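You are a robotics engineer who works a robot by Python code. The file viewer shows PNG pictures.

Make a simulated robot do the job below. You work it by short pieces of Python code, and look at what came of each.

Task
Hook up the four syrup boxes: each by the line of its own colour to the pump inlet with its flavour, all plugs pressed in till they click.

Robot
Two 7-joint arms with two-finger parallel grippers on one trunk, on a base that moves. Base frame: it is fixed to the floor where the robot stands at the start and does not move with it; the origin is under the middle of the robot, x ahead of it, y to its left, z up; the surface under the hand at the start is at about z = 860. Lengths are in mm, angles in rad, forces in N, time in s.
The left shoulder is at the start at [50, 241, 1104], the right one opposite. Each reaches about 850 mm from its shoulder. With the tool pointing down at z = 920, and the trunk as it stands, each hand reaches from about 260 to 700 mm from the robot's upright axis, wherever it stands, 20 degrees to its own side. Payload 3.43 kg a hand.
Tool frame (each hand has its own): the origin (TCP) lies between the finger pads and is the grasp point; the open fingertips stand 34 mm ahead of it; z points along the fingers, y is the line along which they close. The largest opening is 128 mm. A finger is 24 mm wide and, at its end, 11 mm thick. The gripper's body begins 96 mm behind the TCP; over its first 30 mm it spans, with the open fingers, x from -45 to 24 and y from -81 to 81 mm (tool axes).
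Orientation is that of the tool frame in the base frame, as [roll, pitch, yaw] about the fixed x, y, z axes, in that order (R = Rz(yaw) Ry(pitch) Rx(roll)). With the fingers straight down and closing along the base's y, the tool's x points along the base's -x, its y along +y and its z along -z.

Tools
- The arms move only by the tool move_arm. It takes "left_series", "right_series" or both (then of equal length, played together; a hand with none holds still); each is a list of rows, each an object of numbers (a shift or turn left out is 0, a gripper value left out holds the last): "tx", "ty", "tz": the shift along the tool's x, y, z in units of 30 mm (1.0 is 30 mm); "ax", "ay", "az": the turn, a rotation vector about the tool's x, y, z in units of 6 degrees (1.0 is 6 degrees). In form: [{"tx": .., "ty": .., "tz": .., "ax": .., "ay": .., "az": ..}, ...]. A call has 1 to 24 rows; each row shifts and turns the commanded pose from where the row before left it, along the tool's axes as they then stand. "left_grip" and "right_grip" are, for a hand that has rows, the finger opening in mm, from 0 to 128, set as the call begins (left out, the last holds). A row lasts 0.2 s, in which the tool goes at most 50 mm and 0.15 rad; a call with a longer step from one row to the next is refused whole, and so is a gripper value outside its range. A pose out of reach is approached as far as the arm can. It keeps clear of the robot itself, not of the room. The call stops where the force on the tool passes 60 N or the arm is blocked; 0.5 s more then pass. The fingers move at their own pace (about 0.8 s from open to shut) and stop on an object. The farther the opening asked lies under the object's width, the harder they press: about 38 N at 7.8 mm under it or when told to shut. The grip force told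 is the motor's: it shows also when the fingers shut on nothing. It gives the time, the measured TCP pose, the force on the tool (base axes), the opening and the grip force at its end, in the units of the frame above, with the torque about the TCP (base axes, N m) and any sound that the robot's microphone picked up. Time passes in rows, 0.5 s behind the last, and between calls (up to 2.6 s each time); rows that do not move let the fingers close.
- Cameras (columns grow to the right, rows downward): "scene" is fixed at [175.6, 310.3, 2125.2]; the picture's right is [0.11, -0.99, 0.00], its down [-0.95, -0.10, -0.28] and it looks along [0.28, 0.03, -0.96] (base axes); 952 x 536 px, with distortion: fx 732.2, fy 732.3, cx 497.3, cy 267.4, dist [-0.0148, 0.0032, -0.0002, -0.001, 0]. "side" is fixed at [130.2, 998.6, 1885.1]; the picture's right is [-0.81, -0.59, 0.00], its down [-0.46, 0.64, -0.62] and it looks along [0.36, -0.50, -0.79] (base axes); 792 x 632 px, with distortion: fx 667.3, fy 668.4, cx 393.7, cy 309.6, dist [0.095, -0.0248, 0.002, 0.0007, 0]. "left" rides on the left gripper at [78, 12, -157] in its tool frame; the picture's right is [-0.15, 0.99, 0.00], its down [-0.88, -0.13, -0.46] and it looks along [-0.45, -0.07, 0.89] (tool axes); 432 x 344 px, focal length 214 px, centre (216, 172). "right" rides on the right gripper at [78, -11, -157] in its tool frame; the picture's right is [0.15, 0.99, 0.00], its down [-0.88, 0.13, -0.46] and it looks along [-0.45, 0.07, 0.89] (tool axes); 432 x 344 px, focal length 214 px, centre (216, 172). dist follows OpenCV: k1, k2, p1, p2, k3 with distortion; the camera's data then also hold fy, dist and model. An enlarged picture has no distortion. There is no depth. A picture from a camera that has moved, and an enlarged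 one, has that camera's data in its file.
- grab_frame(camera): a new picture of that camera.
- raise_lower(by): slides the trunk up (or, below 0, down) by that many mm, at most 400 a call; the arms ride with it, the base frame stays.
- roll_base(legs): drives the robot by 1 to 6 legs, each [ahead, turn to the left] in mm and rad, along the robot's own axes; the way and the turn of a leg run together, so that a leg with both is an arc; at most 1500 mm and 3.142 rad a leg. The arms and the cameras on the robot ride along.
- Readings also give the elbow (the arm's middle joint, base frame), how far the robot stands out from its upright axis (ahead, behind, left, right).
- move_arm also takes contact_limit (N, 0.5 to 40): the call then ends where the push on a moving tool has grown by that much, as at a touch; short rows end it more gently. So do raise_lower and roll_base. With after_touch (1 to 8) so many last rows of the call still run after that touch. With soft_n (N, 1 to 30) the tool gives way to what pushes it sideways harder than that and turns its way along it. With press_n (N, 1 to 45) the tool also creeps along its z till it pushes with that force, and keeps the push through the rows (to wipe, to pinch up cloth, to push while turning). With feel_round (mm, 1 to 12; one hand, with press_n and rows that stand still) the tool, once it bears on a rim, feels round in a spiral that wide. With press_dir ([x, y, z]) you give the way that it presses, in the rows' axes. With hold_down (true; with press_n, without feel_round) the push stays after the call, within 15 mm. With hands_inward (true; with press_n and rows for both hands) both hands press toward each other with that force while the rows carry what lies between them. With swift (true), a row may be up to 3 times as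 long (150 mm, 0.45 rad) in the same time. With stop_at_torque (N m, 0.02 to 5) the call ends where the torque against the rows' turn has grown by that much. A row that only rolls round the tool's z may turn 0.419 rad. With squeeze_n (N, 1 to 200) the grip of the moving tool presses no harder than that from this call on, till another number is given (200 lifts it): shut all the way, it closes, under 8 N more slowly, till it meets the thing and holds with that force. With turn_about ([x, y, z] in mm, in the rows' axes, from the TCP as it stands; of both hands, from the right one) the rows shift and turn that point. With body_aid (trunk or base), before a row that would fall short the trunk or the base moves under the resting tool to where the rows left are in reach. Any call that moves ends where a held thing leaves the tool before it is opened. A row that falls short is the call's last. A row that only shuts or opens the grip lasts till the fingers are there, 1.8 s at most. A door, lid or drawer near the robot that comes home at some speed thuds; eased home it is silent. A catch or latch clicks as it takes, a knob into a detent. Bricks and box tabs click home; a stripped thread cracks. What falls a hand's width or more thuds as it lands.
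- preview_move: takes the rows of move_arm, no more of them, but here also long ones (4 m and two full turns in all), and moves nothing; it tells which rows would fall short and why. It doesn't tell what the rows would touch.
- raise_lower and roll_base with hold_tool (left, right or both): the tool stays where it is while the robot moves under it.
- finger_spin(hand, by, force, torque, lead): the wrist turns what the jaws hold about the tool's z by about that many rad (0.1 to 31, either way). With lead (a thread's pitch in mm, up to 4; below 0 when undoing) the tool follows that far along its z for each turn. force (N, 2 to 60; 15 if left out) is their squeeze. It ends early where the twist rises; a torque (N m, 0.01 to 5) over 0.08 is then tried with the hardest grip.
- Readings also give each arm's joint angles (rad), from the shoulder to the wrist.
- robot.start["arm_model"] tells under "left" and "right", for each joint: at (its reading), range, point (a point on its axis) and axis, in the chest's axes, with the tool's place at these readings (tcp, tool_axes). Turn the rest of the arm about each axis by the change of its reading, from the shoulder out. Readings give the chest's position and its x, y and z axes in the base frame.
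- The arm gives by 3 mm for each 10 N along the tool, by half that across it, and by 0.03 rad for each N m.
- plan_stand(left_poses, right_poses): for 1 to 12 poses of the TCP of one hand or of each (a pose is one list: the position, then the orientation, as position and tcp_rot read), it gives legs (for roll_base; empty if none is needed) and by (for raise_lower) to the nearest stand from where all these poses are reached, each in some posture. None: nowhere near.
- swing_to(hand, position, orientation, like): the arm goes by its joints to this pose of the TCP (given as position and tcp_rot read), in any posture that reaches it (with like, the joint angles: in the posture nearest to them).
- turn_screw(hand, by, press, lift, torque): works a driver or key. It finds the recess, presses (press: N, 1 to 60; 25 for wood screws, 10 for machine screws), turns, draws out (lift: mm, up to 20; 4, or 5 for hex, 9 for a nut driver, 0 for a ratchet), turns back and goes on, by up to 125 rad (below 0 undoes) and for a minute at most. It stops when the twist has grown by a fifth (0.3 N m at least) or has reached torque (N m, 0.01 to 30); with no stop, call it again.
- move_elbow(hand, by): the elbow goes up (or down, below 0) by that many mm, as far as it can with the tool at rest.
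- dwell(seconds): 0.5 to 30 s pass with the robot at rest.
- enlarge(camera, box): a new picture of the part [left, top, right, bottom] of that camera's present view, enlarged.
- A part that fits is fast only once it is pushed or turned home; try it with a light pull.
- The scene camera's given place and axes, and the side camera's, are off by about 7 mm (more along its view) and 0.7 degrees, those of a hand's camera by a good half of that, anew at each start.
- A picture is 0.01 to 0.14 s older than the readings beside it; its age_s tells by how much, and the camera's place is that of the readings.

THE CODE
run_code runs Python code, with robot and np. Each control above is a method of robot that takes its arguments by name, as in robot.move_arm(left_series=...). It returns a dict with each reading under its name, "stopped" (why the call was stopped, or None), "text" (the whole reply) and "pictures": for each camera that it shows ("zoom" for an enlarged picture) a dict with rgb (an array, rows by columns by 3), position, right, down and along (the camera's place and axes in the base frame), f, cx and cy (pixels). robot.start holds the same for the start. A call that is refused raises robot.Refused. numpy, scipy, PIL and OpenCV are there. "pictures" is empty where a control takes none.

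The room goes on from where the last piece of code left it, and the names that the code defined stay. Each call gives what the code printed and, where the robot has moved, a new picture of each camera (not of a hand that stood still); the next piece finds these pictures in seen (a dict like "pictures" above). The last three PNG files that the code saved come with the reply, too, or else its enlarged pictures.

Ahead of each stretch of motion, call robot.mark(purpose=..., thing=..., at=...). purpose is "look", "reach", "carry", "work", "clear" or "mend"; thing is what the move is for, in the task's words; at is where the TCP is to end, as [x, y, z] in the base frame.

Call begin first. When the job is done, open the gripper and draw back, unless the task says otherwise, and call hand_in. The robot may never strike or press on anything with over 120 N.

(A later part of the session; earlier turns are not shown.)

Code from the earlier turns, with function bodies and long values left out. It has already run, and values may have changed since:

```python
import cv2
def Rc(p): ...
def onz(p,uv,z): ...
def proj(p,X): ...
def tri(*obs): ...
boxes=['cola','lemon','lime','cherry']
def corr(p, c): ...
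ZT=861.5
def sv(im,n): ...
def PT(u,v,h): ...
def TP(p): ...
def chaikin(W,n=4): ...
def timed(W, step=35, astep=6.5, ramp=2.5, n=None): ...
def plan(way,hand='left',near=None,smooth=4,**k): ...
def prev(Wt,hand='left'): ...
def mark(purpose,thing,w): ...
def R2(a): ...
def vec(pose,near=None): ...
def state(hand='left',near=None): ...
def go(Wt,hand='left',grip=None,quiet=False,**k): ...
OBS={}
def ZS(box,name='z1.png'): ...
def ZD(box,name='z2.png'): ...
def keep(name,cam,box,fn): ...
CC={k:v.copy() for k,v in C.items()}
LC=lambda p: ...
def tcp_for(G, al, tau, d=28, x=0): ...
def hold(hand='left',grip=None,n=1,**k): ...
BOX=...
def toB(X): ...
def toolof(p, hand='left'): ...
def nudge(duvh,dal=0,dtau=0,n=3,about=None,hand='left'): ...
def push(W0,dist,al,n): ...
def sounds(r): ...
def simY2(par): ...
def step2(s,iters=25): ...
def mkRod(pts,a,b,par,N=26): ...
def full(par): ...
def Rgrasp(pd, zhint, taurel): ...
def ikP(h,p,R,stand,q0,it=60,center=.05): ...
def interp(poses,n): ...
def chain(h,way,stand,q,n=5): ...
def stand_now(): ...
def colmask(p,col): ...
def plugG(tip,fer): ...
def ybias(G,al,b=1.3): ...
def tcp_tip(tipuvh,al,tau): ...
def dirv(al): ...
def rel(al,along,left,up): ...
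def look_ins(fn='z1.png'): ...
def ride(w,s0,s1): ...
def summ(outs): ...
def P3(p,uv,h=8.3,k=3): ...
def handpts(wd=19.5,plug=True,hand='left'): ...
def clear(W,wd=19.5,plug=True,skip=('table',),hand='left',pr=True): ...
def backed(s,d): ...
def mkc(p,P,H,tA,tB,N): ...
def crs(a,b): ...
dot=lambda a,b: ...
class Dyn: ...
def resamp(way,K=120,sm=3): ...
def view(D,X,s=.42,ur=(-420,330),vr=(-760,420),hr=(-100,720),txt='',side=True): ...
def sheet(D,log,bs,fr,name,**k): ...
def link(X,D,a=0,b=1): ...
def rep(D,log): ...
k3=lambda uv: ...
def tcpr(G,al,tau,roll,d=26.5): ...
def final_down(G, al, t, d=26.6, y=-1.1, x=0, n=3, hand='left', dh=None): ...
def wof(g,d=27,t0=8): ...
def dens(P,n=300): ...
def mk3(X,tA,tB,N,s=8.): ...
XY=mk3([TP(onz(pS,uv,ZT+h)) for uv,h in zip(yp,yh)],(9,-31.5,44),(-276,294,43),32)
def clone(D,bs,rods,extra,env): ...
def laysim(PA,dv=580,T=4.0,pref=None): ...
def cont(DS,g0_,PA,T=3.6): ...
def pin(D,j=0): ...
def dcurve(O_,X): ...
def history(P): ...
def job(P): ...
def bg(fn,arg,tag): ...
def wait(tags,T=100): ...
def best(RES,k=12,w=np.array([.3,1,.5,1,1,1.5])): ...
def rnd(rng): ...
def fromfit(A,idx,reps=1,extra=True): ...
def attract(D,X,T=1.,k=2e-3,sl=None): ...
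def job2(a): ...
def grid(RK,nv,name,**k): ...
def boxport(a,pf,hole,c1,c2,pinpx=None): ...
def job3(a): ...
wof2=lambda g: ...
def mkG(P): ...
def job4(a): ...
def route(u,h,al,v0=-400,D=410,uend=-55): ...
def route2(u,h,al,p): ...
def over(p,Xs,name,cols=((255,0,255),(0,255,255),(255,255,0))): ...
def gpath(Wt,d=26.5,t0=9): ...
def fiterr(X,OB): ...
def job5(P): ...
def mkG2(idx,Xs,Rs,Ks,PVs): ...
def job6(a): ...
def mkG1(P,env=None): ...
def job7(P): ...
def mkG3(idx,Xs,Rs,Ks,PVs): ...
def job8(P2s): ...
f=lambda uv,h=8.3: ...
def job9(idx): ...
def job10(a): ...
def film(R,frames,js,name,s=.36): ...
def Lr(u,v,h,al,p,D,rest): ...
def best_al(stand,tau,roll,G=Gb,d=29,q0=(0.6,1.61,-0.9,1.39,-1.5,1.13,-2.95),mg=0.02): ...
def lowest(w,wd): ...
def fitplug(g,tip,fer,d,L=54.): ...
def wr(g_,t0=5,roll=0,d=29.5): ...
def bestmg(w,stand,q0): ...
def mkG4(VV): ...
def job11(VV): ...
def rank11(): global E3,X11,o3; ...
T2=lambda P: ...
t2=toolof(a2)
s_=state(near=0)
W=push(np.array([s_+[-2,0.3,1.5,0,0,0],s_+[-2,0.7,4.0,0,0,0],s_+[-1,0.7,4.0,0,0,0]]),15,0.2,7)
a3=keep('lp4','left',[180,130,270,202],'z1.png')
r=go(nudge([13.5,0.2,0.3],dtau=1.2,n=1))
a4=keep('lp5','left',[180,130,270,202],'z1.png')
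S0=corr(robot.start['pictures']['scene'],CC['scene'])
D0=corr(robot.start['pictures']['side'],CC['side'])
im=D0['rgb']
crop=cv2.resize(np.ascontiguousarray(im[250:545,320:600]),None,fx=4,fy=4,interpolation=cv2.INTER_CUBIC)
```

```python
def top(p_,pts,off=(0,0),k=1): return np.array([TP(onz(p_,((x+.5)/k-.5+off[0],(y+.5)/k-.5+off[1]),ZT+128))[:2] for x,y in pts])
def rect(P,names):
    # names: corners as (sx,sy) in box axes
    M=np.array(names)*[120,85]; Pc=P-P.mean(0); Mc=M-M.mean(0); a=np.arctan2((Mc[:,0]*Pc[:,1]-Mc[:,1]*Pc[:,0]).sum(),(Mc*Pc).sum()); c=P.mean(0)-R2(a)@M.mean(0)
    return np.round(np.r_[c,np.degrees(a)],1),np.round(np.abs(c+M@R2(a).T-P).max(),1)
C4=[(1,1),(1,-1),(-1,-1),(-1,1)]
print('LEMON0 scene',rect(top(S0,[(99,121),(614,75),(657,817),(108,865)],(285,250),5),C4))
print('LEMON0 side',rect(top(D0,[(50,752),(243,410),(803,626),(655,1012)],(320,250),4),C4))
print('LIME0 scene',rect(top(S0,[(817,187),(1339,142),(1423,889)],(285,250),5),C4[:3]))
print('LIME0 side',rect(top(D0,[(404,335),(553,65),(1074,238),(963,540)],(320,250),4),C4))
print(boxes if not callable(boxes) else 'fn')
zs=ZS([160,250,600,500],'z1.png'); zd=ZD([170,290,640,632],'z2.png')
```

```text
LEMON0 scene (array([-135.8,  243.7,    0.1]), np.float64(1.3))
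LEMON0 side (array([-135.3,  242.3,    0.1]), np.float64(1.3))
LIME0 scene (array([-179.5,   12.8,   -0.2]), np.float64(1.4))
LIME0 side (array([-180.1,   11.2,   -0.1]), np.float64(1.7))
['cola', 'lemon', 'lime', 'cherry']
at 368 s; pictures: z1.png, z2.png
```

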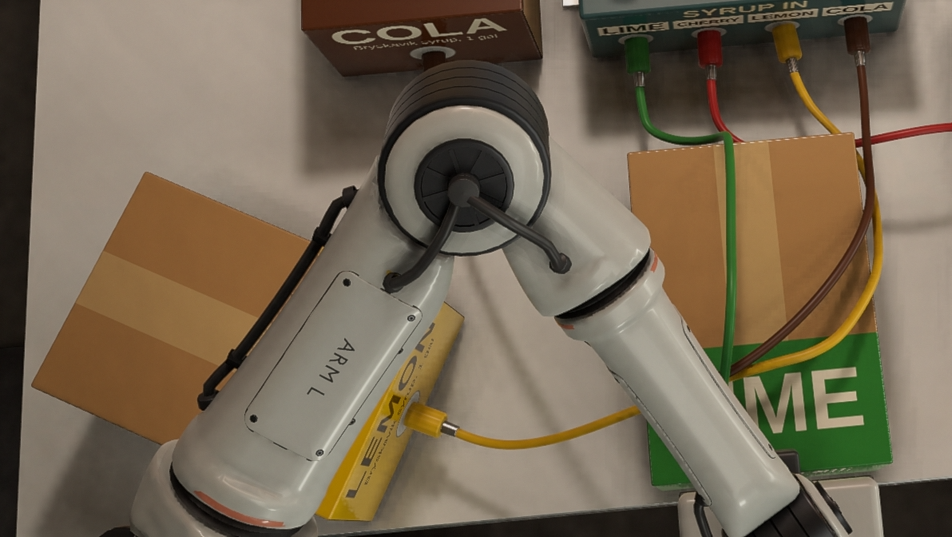

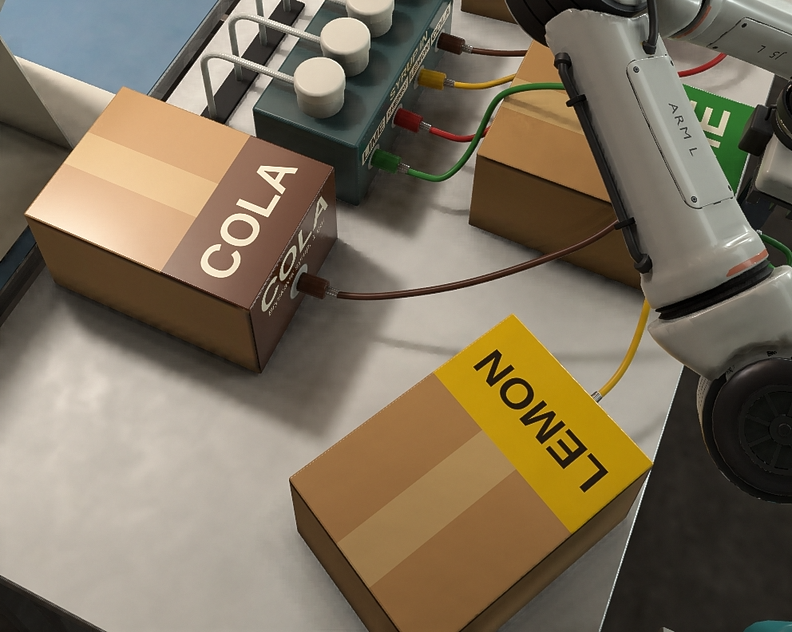

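```python
W=nudge([15,0,0],n=5); mark('work','slide the LIME box back toward its place',W[-1])
r=go(W); print(sounds(r))
a4=keep('lp6','left',[180,130,270,202],'z1.png'); print(np.round(vec(toolof(a4))-vec(t2),1))
```

```text
left meas [-362.8   14.8   75.7   -0.1    5.2    0. ] aim [-351.2   15.2   73.8   -0.1    6.9    0.1] F [-26.6   2.4  -2.7] T [0.1, 0.7, -0.07] w 17.4 gf 37.8 q [-0.92, 2.33, 0.65, 2.08, -1.41, 1.09, -0.56]
t 368.9 stopped None {} base [-145.3, 616.9, -1.346] chest [-145.8, 615.8, 1204.3]
[]
[26.3  2.2  5.5 -0.1 -0.5 -0.1]
at 369 s; pictures: scene, left, side, z1.png
```

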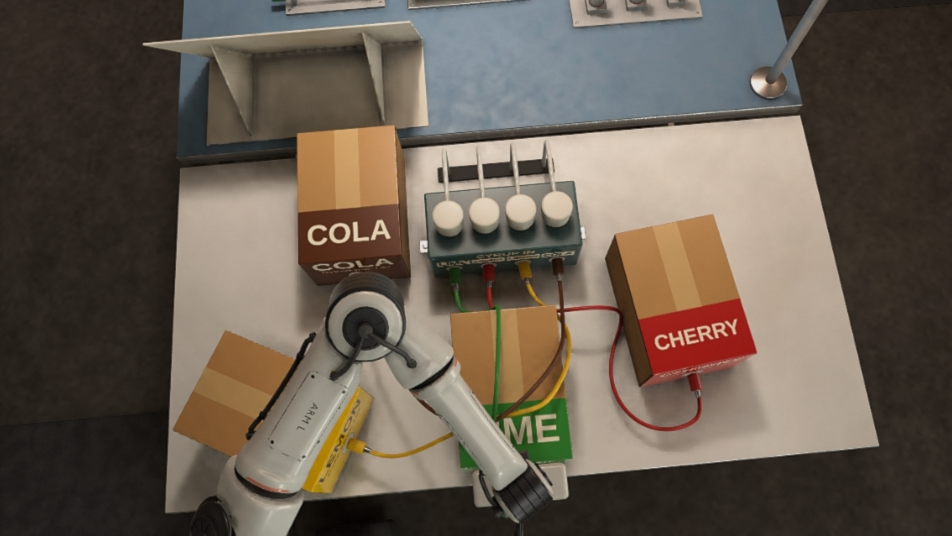

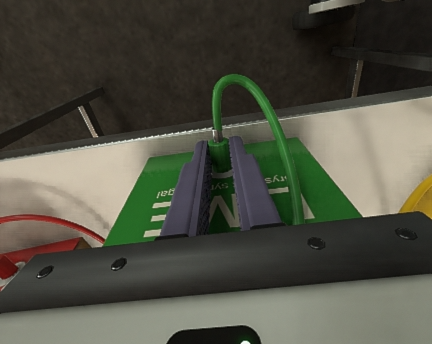

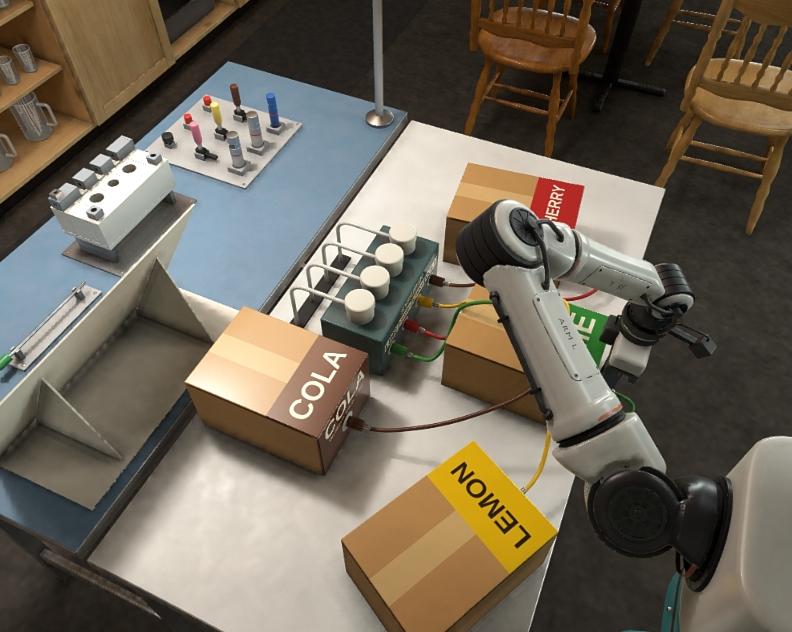

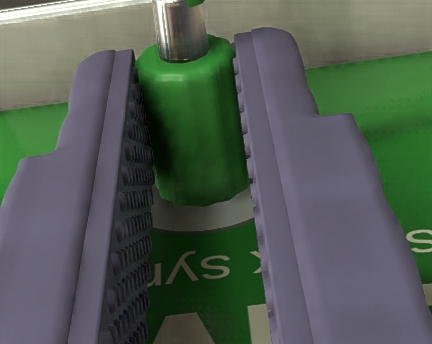

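```python
W=nudge([-15.5,0,0.2],dtau=-1.2,n=4); mark('work','check the green plug with a light pull',W[-1])
r=go(W); print(sounds(r))
a4=keep('lp7','left',[180,130,270,202],'z1.png'); print(np.round(vec(toolof(a4))-vec(t2),1))
zs=ZS([420,250,600,350],'z2.png')
```

```text
left meas [-364.5   14.9   73.    -0.1    6.8   -0.1] aim [-366.1   15.2   74.7   -0.1    5.7    0.1] F [ 4.4 -1.6  1.2] T [0.01, -0.14, -0.03] w 17.4 gf 38.2 q [-0.93, 2.37, 0.65, 2.08, -1.42, 1.1, -0.53]
t 370.1 stopped None {} base [-145.1, 617.0, -1.346] chest [-143.0, 616.3, 1203.3]
[]
[25.1  1.3  3.6 -0.   1.  -0.2]
at 370 s; pictures: scene, side, z1.png, z2.png
```

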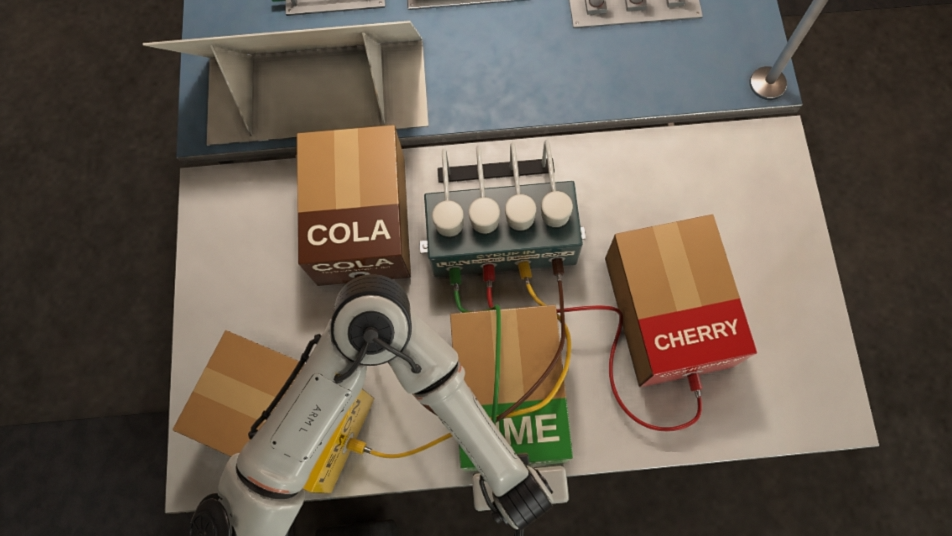

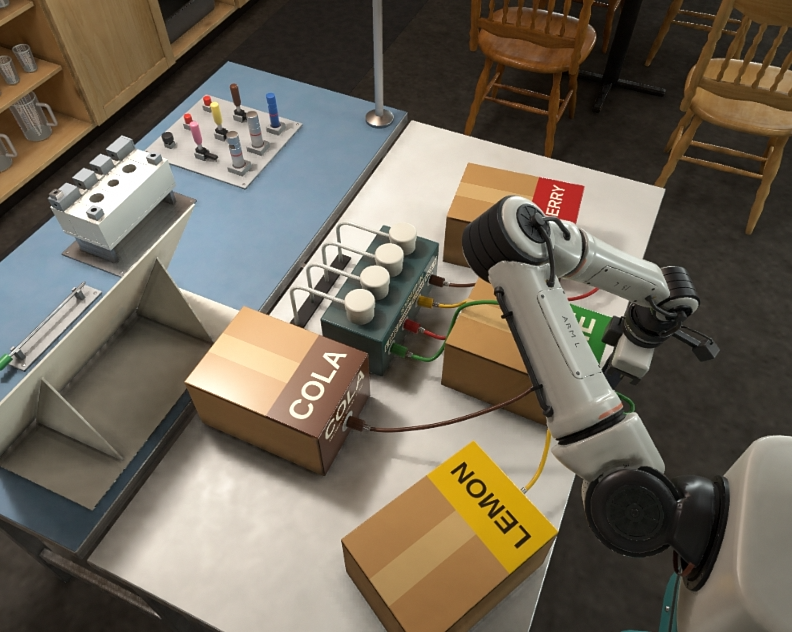

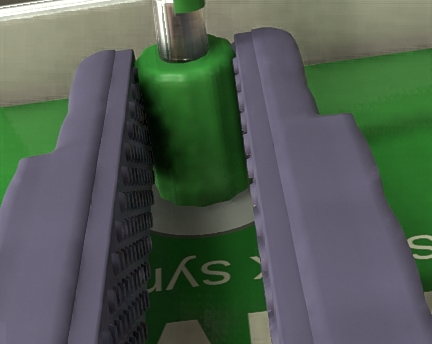

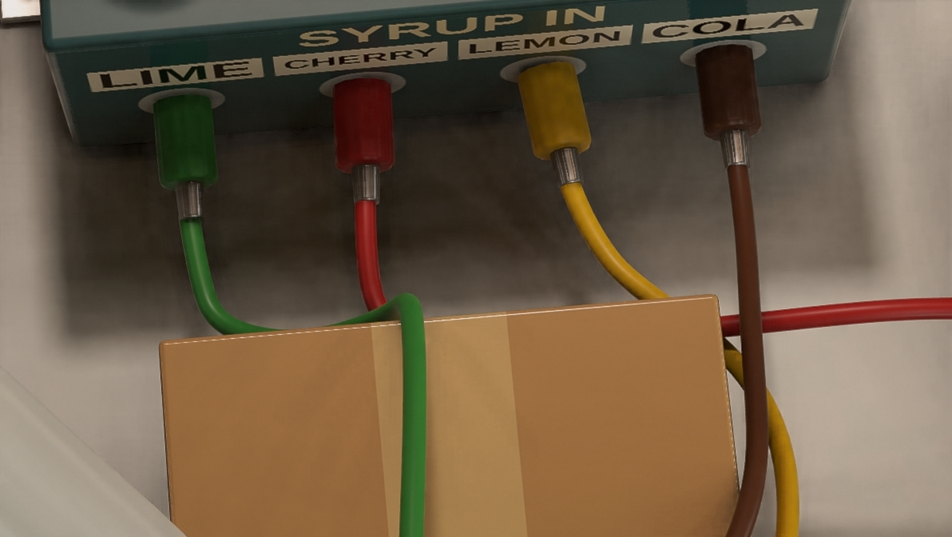

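```python
w0=state(near=0)
W1=plan([w0+[-3,0,35,0,0,0],w0+[-18,-4,135,0,0,0]],near=0,step=30)
Wall=np.vstack([W1,timed(chaikin([W1[-1],w0+[-35,-5,190,0,-2,0],w0+[-55,-5,235,0,-4,0]],3),step=30)])
t_=prev(Wall); print(len(W1),len(Wall),t_); clear(W1,wd=28,plug=False)
if t_.startswith('every'):
    mark('clear','green plug in the LIME box port',Wall[-1])
    r=hold(grip=28); r=go(W1); print(sounds(r))
    if not r['stopped'] and np.linalg.norm(r['left_ft_force'])<4:
        r=go(Wall[len(W1):],grip=110); print(sounds(r))
```

```text
8 15 every row is in reach
{'lime': (-3, 0.0, (-11, 25, 34))}
left meas [-364.5   14.9   72.9   -0.1    6.7    0.1] aim [-366.1   15.2   74.7   -0.1    5.7    0.1] F [ 0.2 -0.5 -0.3] T [0.0, 0.0, 0.01] w 28.6 gf 0.0 q [-0.93, 2.36, 0.65, 2.08, -1.42, 1.1, -0.53]
t 371.2 stopped None {'left_mean force': [0.38, -0.16, 0.21], 'right_mean force': [0.09, 0.0, 0.07]} base [-145.3, 617.0, -1.346] chest [-143.3, 616.1, 1203.3]
left meas [-385.6   10.7  207.7    0.     6.2    0. ] aim [-384.1   11.2  209.7   -0.1    5.7    0.1] F [ 0.   0.6 -0.2] T [-0.0, -0.01, 0.03] w 28.6 gf 0.0 q [-0.68, 2.38, 0.81, 2.01, -1.1, 1.38, -0.65]
t 373.8 stopped None {} base [-145.3, 616.9, -1.346] chest [-143.3, 616.2, 1203.3]
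[]
left meas [-422.8    8.2  308.4   -0.1    2.1    0.1] aim [-421.1   10.2  309.7   -0.1    1.7    0.1] F [ 0.7 -1.1 -0.2] T [-0.03, -0.03, -0.01] w 109.5 gf 0.0 q [-0.57, 2.45, 0.96, 1.83, -0.87, 1.55, -0.71]
t 375.7 stopped None {} base [-145.3, 616.9, -1.346] chest [-143.3, 616.2, 1202.9]
[]
at 376 s; pictures: scene, left, side
```

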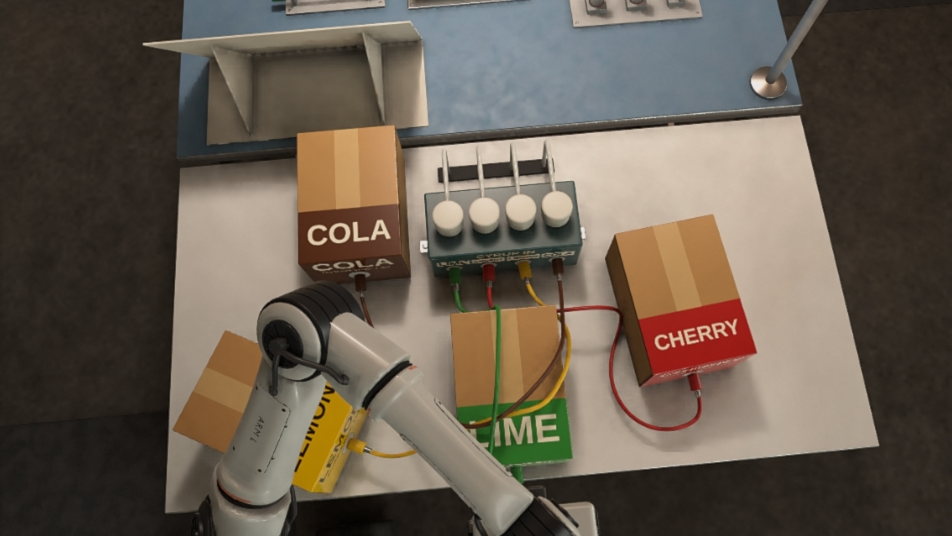

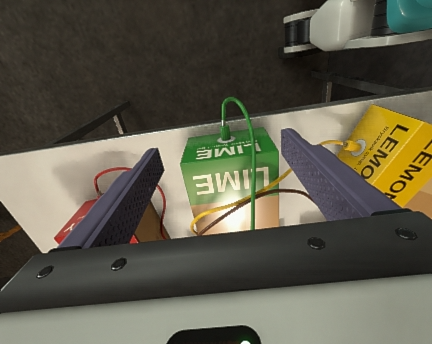

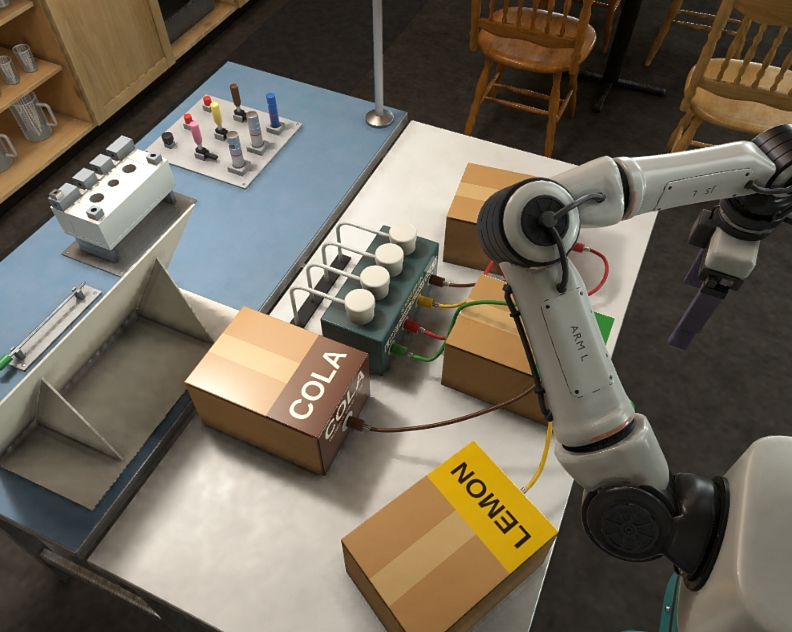

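```python
def Z(cam,box,w=480,h=360):
    p_=robot.enlarge(camera=cam,box=box)['pictures']['zoom']; im=p_['rgb']; H_,W_=im.shape[:2]; s=max(w/W_,h/H_); im=cv2.resize(im,None,fx=s,fy=s,interpolation=cv2.INTER_AREA); y=(im.shape[0]-h)//2; x=(im.shape[1]-w)//2; return im[y:y+h,x:x+w]
row1=np.hstack([Z('side',[335,405,385,445]),Z('scene',[335,428,385,466]),Z('scene',[672,362,722,400]),Z('left',[200,112,252,152])])
row2=np.hstack([Z('side',[380,333,420,365]),Z('side',[393,310,433,342]),Z('side',[407,286,447,318]),Z('side',[419,266,459,298])])
sv(np.vstack([row1,row2]),'z1.png')
zs=ZS([425,245,590,325],'z2.png')
zs2=ZS([430,295,610,485],'z3.png')
```

```text
at 376 s; pictures: z1.png, z2.png, z3.png
```

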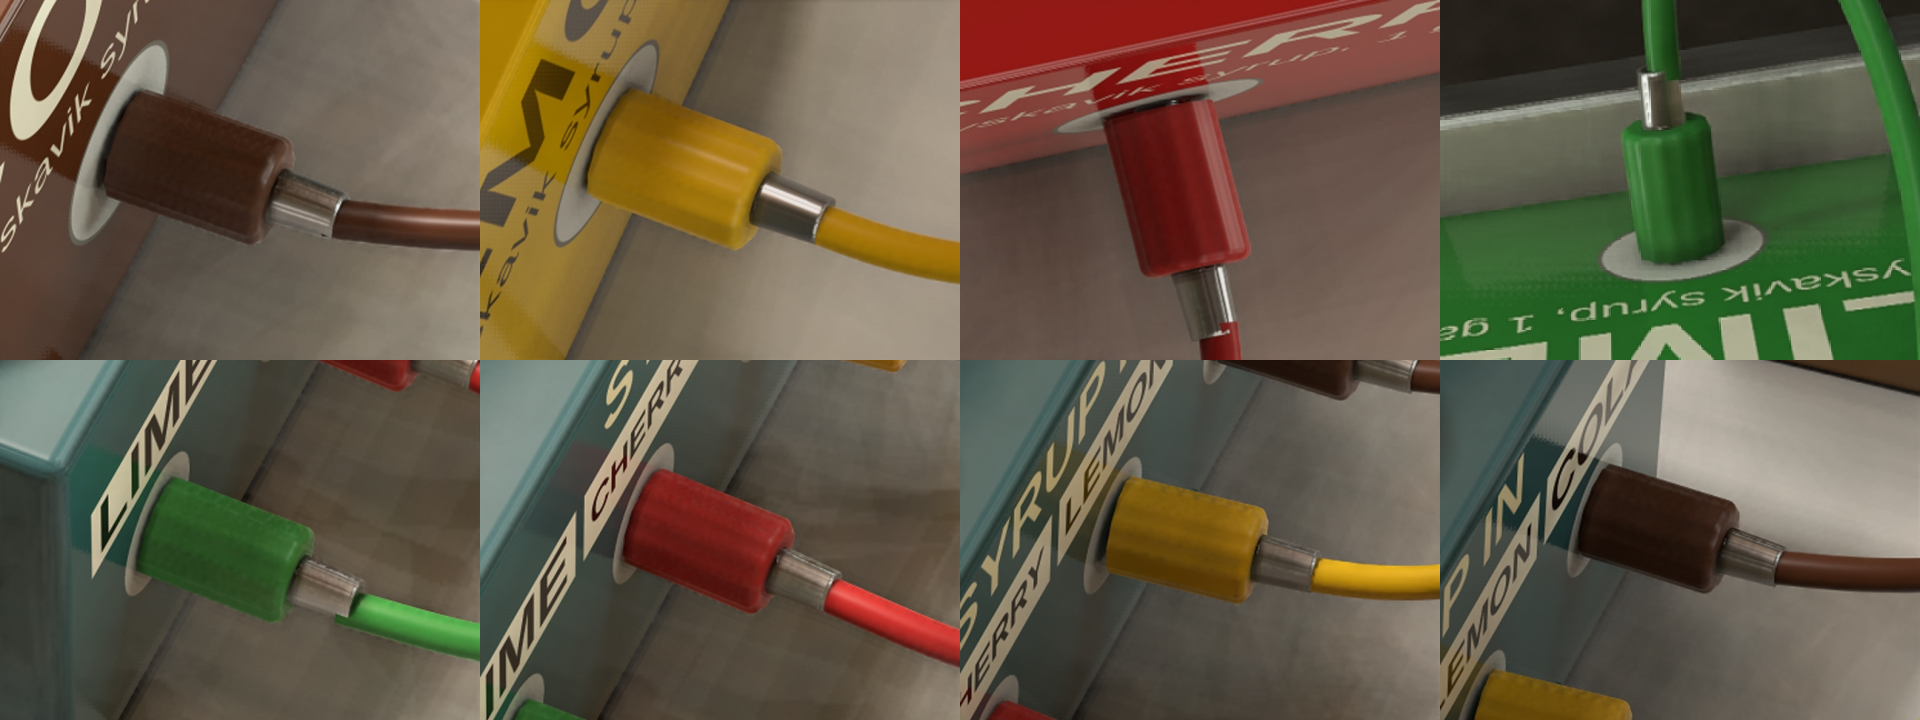

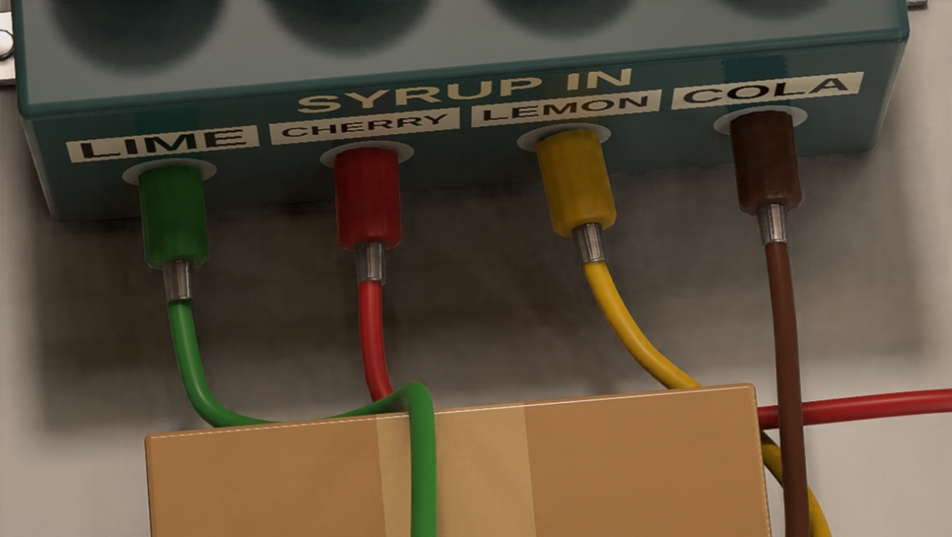

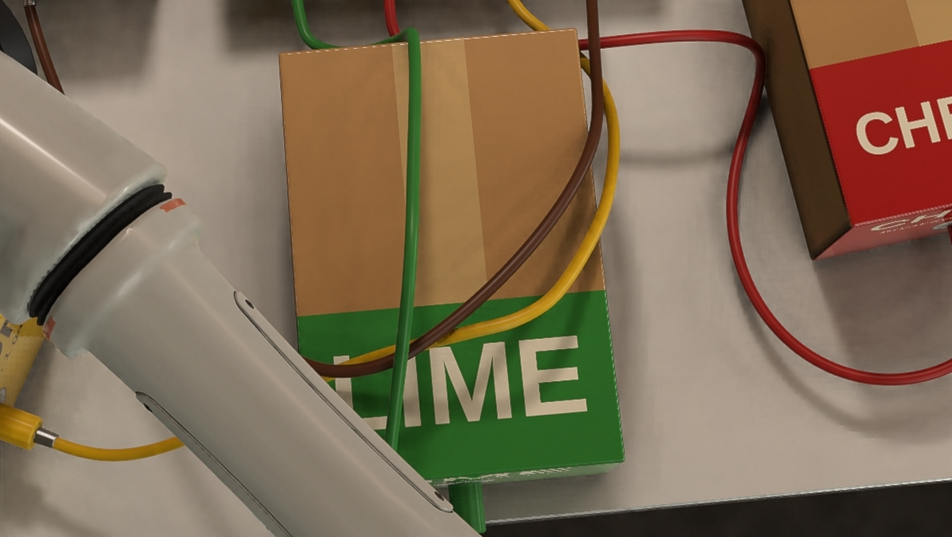

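```python
zsA=ZS([476,252,572,296],'z1.png'); zdA=ZD([398,268,462,340],'z2.png')
ims=[]
for k in ('ginf','br_in','gin4'):
    p_=OBS[k]; q=proj(LC(p_),PT(-22,-31,44))[0]; x,y=int(q[0]),int(q[1]); im=np.pad(p_['rgb'],((60,60),(60,60),(0,0)))[y+20:y+100,x+20:x+100]; ims.append(cv2.resize(im,(480,480),interpolation=cv2.INTER_CUBIC))
sv(np.hstack(ims),'z3.png')
print('LIME now',rect(top(zs2,[(279,54),(576,29),(623,460)]),C4[:3]))
```

```text
LIME now (array([-224.8,   13.1,   -0.4]), np.float64(1.8))
at 376 s; pictures: z1.png, z2.png, z3.png
```

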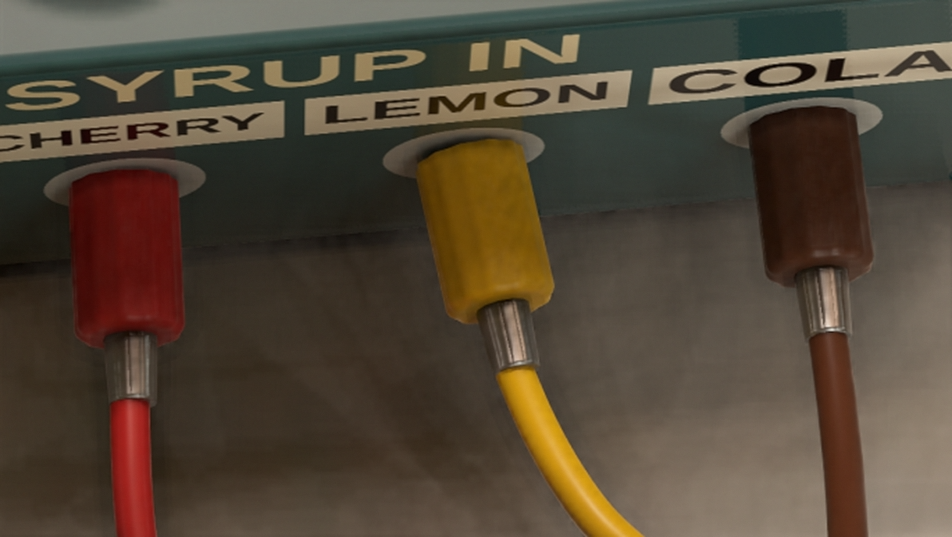

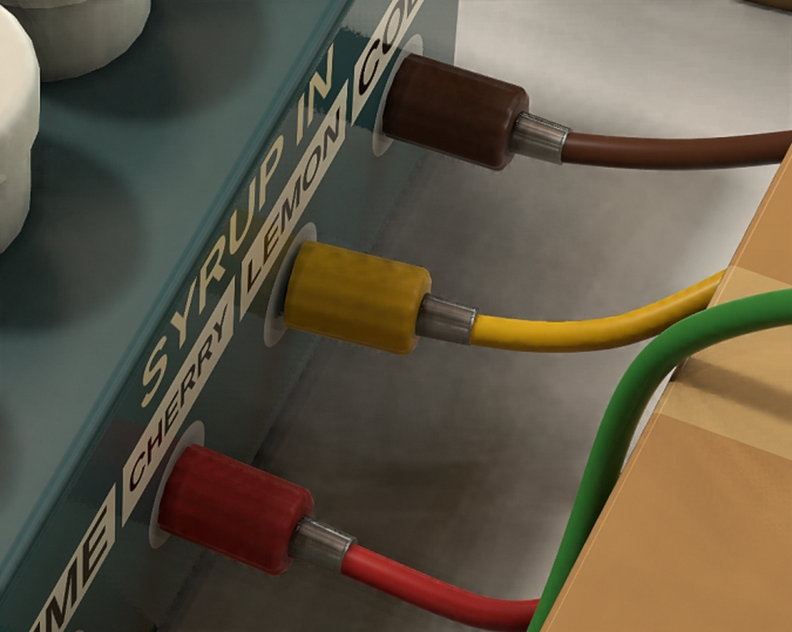

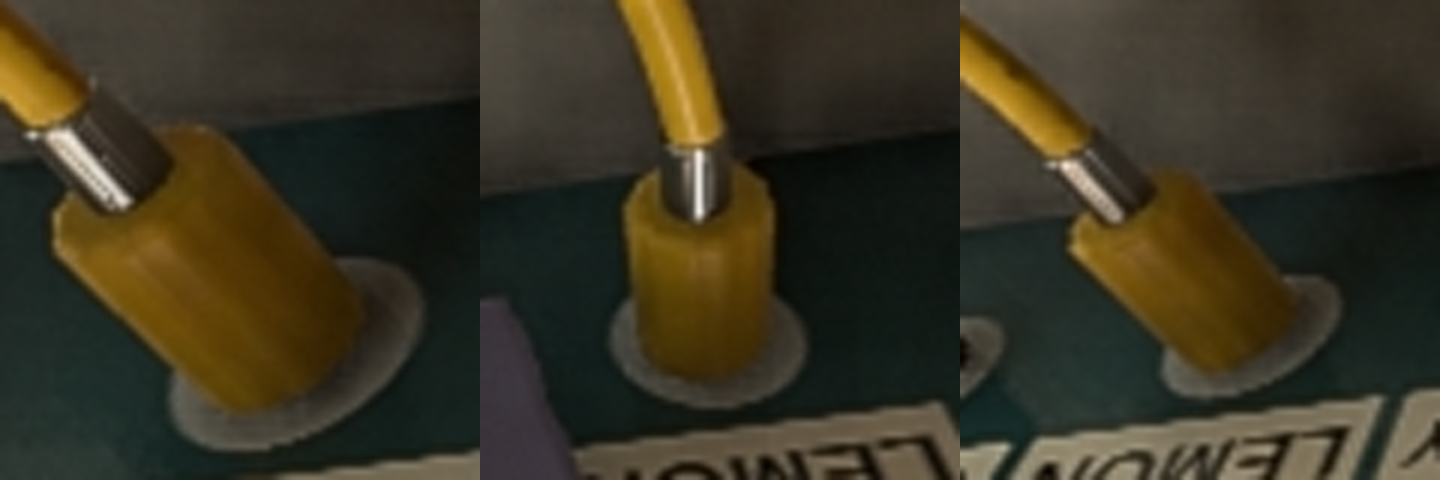

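```python
for nm,fs,fd,bs,bd in(('red',(130,398),(349,558),(131,340),(298,536)),('yellow',(516,366),(474,328),(503,305),(422,316)),('brown',(830,333),(565,146),(822,272),(518,132))):
    X,e=tri((zsA,fs),(zdA,fd)); print(nm,'ferrule end',TP(X),e)
ims=[];
for k,p_ in OBS.items():
    try:
        cam='left'
        q=proj(p_,PT(-22,-31,44))[0]; c=(PT(-22,-31,44)-p_['position'])@Rc(p_).T; H_,W_=p_['rgb'].shape[:2]
        if c[2]>0 and 0<q[0]<W_ and 0<q[1]<H_:
            rr=int(45*p_['f']/c[2])+2; x,y=int(q[0]),int(q[1]); im=np.pad(p_['rgb'],((400,400),(400,400),(0,0)))[y+400-rr:y+400+rr,x+400-rr:x+400+rr]; im=cv2.resize(im,(300,300),interpolation=cv2.INTER_CUBIC); cv2.putText(im,k,(4,18),0,.6,(255,255,0),1); ims.append(im)
    except Exception as e: print(k,e)
while len(ims)%6: ims.append(np.zeros((300,300,3),'uint8'))
sv(np.vstack([np.hstack(ims[i:i+6]) for i in range(0,len(ims),6)]),'z1.png'); print(np.round(XY[:3]),np.round(XY[-3:]))
import glob; print(sorted(glob.glob('*.png'))[:60])
```

```text
red ferrule end [-42.7  30.4  44.7] [0.5, 0.5]
yellow ferrule end [-43.1 -37.1  45.1] [0.4, 0.4]
brown ferrule end [-42.2 -92.2  46.2] [0.2, 0.2]
[[ 10. -31.  44.]
 [-42. -39.  44.]
 [-60. -44.  45.]] [[-308.  228.   52.]
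 [-301.  243.   45.]
 [-278.  291.   43.]]
['d_now.png', 'm1.png', 'm2.png', 's1.png', 's2.png', 's_now.png', 'z1.png', 'z2.png', 'z3.png', 'z4.png']
at 376 s; pictures: z1.png
```

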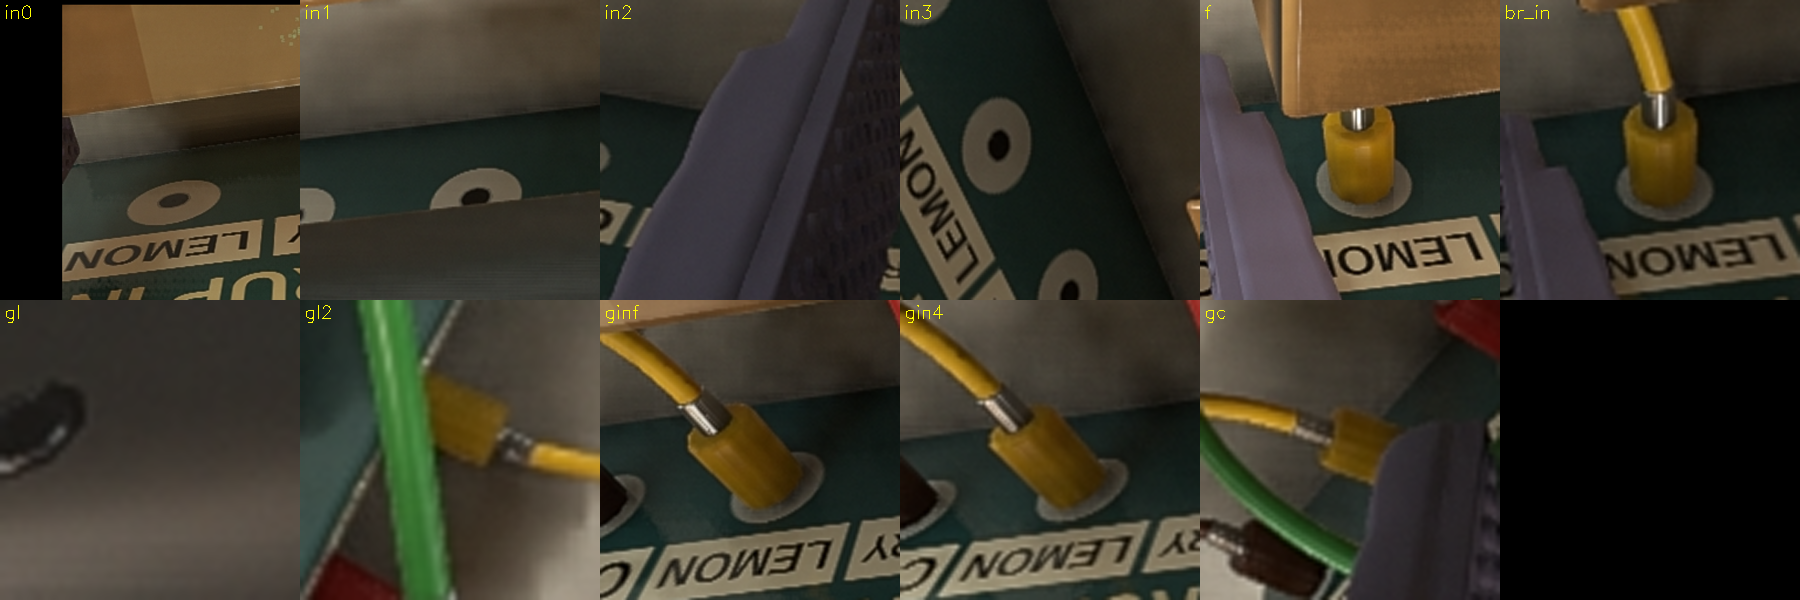

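```python
found={}
def scan(o,name,dep=0):
    if isinstance(o,dict):
        if 'rgb' in o and 'position' in o:
            key=(o['rgb'].shape,int(o['rgb'][::7,::7].sum()))
            found.setdefault(key,(name,o)); return
        if dep<3:
            for k,v in o.items(): scan(v,f'{name}.{k}',dep+1)
    elif isinstance(o,(list,tuple)) and dep<3 and len(o)<60:
        for i,v in enumerate(o): scan(v,f'{name}[{i}]',dep+1)
for k,v in list(globals().items()):
    if not k.startswith('_') and k not in('found',): scan(v,k)
ims=[]
for name,p_ in found.values():
    if name.startswith('OBS'): continue
    try:
        q=proj(p_,PT(-22,-31,44))[0]; c=(PT(-22,-31,44)-p_['position'])@Rc(p_).T; H_,W_=p_['rgb'].shape[:2]
        if c[2]>0 and 0<q[0]<W_ and 0<q[1]<H_:
            rr=min(390,int(60*p_['f']/c[2])+2); x,y=int(q[0]),int(q[1]); im=np.pad(p_['rgb'],((400,400),(400,400),(0,0)))[y+400-rr:y+400+rr,x+400-rr:x+400+rr]; im=cv2.resize(im,(260,260),interpolation=cv2.INTER_CUBIC); cv2.putText(im,name[:22],(4,18),0,.55,(255,255,0),1); ims.append(im)
    except Exception as e: print(name,e)
print(len(found),len(ims))
while len(ims)%7: ims.append(np.zeros((260,260,3),'uint8'))
sv(np.vstack([np.hstack(ims[i:i+7]) for i in range(0,len(ims),7)]),'z1.png')
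import linecache
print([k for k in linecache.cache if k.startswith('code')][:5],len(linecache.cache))
```

```text
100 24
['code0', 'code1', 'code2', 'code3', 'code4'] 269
at 376 s; pictures: z1.png
```

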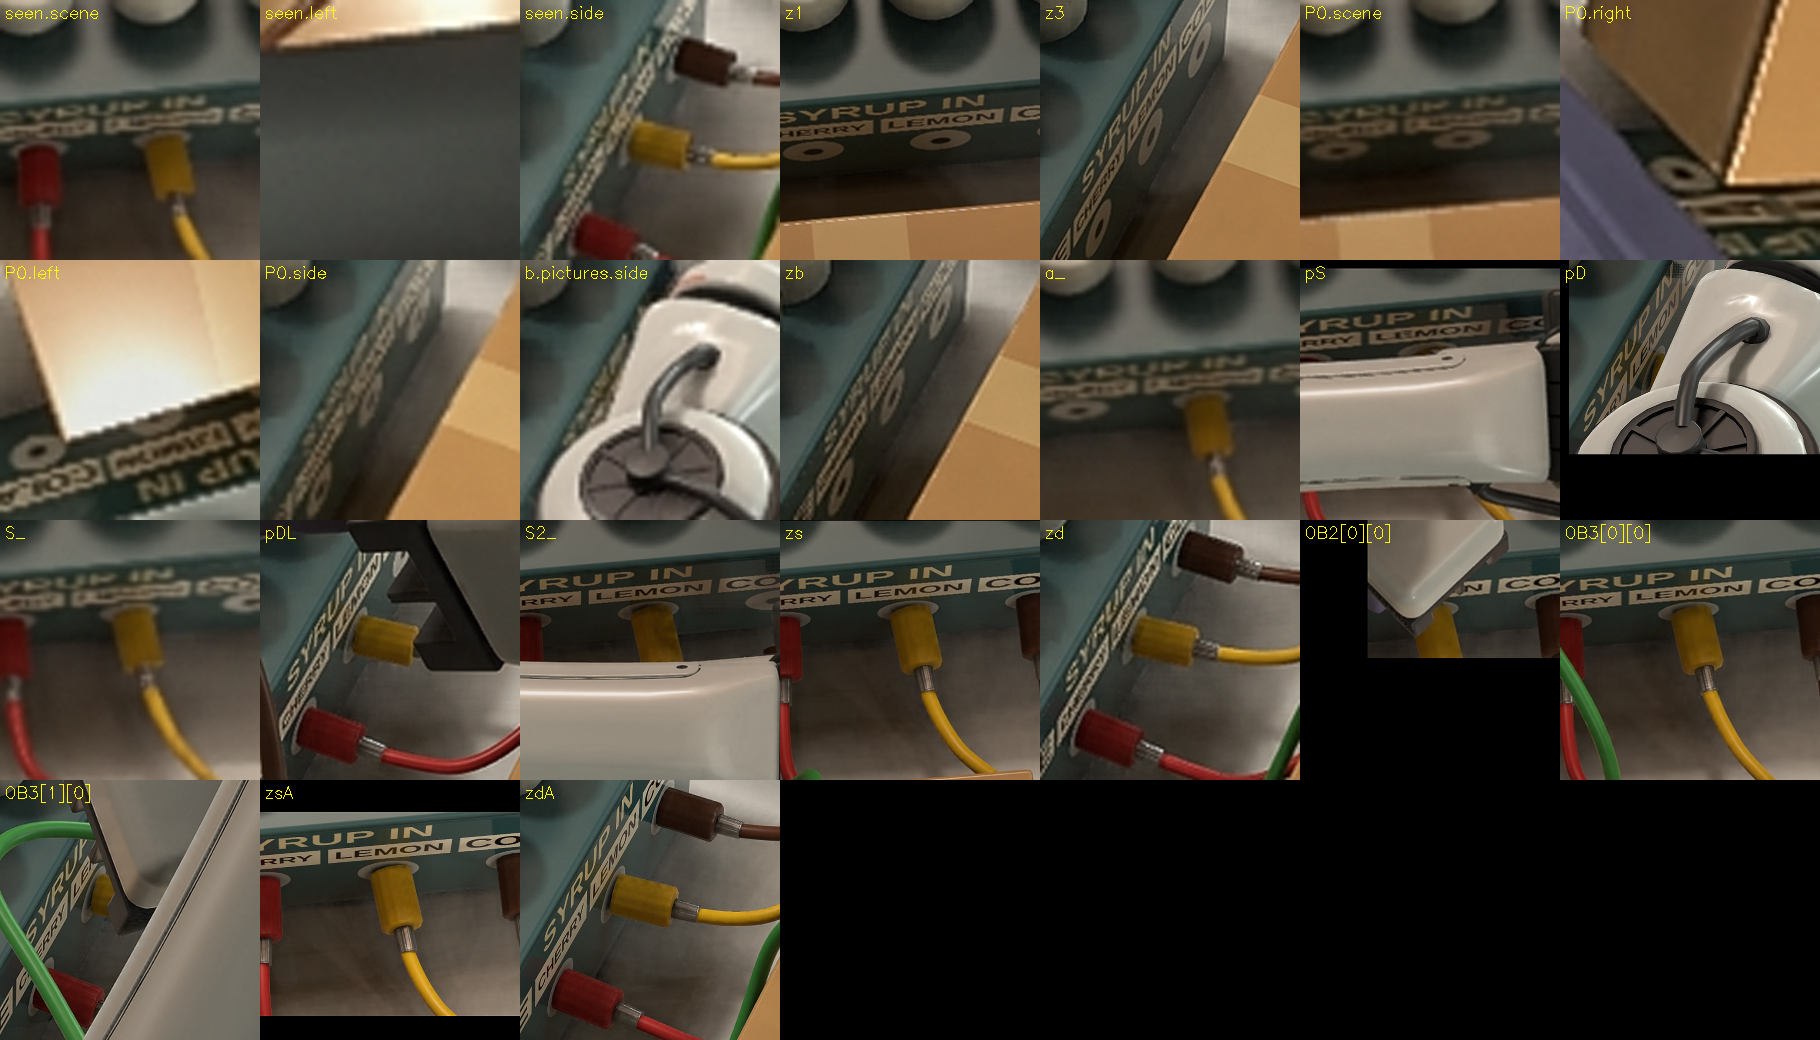

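```python
src={int(k[4:]):''.join(v[2]) for k,v in linecache.cache.items() if k.startswith('code') and k[4:].isdigit() and len(v)>2}
hits=[i for i in sorted(src) if 'mark(' in src[i] and ('yellow' in src[i].lower()) and i<190]; print(hits)
for i in hits:
    print(i,[l.strip()[:130] for l in src[i].split('\n') if 'mark(' in l])
```

```text
[26, 29, 32, 44, 55, 59, 65, 66, 69, 73, 84]
26 ["mark('reach','yellow line plug',wb)"]
29 ["mark('reach','yellow line plug',wg)"]
32 ["mark('carry','yellow line plug',(-25,-31,72))"]
44 ["mark('work','yellow line plug into LEMON inlet',(-22,-31.5,68))"]
55 ["mark('mend','yellow line, hanging end',WR[-1])"]
59 ["mark('mend','yellow line, hanging end',(-343,-119,40))"]
65 ["mark('mend','yellow line, hanging end',WR[-1])"]
66 ["mark('reach','yellow line plug',wg)"]
69 ["mark('carry','yellow line plug',(-300,258,68))"]
73 ["mark('work','yellow line plug into LEMON box',(-292,264,68))"]
84 ["mark('clear','yellow line plug',(-320,250,272))"]
at 376 s; pictures: none, as the robot has not moved
```

```python
from scipy.optimize import fsolve
def imgang(p_,c,yaw,pit):
    d=np.array([np.cos(np.radians(yaw))*np.cos(np.radians(pit)),np.sin(np.radians(yaw))*np.cos(np.radians(pit)),np.sin(np.radians(pit))]); q=proj(p_,[PT(*(c+13*d)),PT(*(c-13*d))]); v=q[1]-q[0]; return np.degrees(np.arctan2(v[1],v[0]))
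ang=lambda a,b:np.degrees(np.arctan2(b[1]-a[1],b[0]-a[0]))
for nm,c,sS,sD in(('red',(-17,29,44),((124,172),(130,398)),((176,482),(349,558))),('yellow',(-17,-33,44),((468,150),(516,366)),((298,283),(474,328))),('brown',(-17,-91,45),((802,118),(830,333)),((397,93),(565,146)))):
    c=np.array(c,float); s=fsolve(lambda x:[imgang(zsA,c,*x)-ang(*sS),imgang(zdA,c,*x)-ang(*sD)],[0,0]); print(nm,'yaw,pitch',np.round(s,1))
BOX['lime']=(-224.8,13,0,120,85,-1.5,128)
Gy=np.array([-18.0,-34.0,44.5]); wy=tcp_for(Gy,6.5,11,26.5)
W=plan([[-330,-10,310,2,5,0],[-70,-34,270,6,10,0],wy+[-4,0,110,0,0,0],wy+[-2,0,42,0,0,0]],near=0,step=36); print(len(W),prev(W)); clear(np.vstack([W,wy]),wd=30,plug=False,skip=('table','y1','y2'))
```

```text
red yaw,pitch [-3.5  1.3]
yellow yaw,pitch [ 6.2 -0.1]
brown yaw,pitch [ 0.4 -1.6]
17 every row is in reach
{'pump': (17, 17.0, (-11, -26, 34)), 'knobs': (34, 17.0, (-45, -81, -96))}
at 376 s; pictures: scene, side
```

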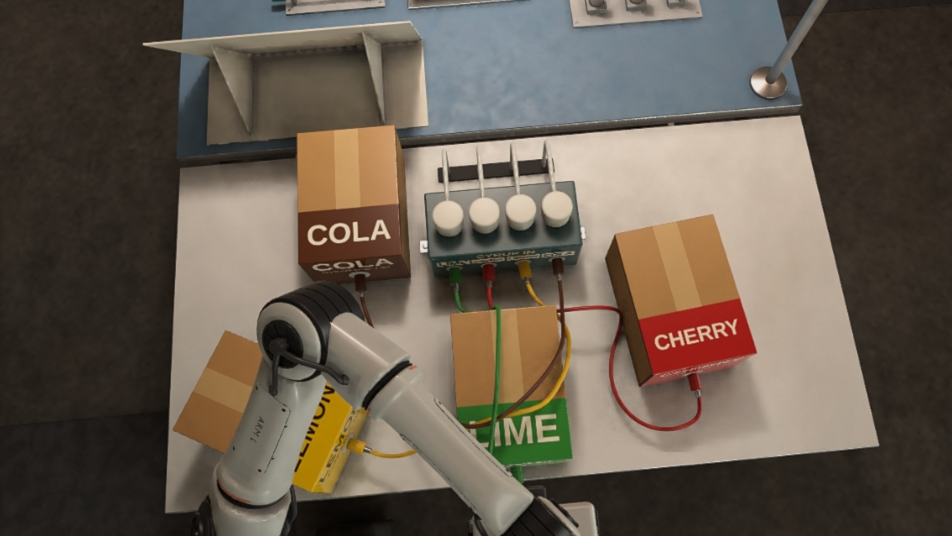

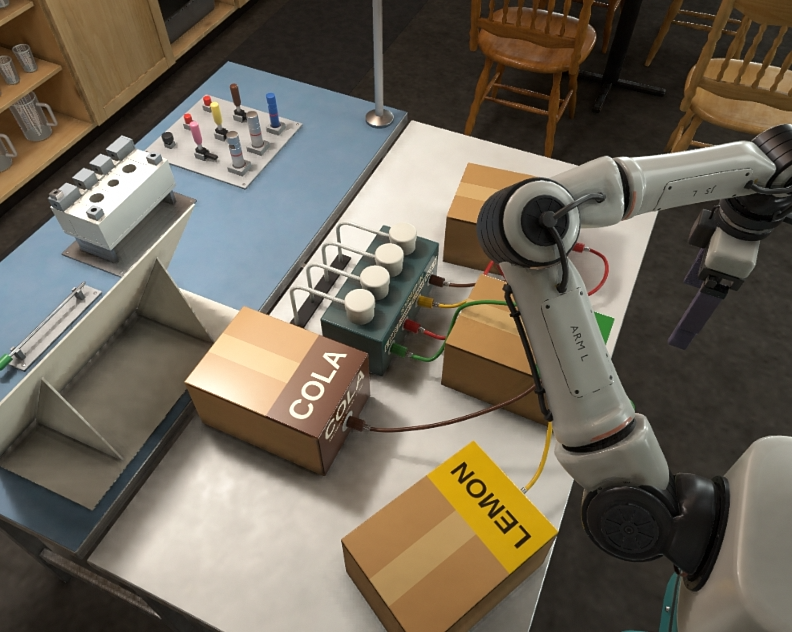

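```python
BOX['pump']=(57,-1.5,0,61,129,-1.5,108)
wy=tcp_for(np.array([-23.0,-34.3,44.5]),5.5,11,26.5); print(wy)
W=plan([[-330,-10,310,2,5,0],[-70,-34,270,5,10,0],wy+[-5,0,110,0,0,0],wy+[-2,0,38,0,0,0]],near=0,step=36); t_=prev(W); print(len(W),t_); c_=clear(np.vstack([W,wy]),wd=29,plug=False,skip=('table','y1','y2'))
if t_.startswith('every'):
    mark('mend','yellow plug in the LEMON inlet',wy)
    r=go(W,grip=29); print(sounds(r))
    p=keep('yv','left',[175,105,265,177],'z1.png'); print(vec(toolof(p))); sv(cv2.resize(p['rgb'],None,fx=3,fy=3,interpolation=cv2.INTER_CUBIC),'z1.png')
```

```text
[-28.  -34.8  70.5   5.5  11.    0. ]
17 every row is in reach
{'pump': (4, 17.0, (-11, -25, 34)), 'knobs': (39, 17.0, (-45, -81, -96)), 'lime': (42, 17.0, (24, 81, -96))}
left meas [-29.6 -34.4 111.1   5.3  11.4   0.1] aim [-30.  -34.8 108.5   5.5  11.   -0. ] F [-0.6 -0.6  0.5] T [-0.02, -0.01, 0.0] w 29.4 gf 0.2 q [-0.9, 1.97, 0.59, 1.29, -1.44, 1.33, -1.5]
t 379.5 stopped None {} base [-145.2, 617.0, -1.346] chest [-142.9, 613.6, 1204.1]
[]
[-29.4 -35.1 110.2   5.5  11.4   0.2]
at 379 s; pictures: scene, left, side, z1.png
```

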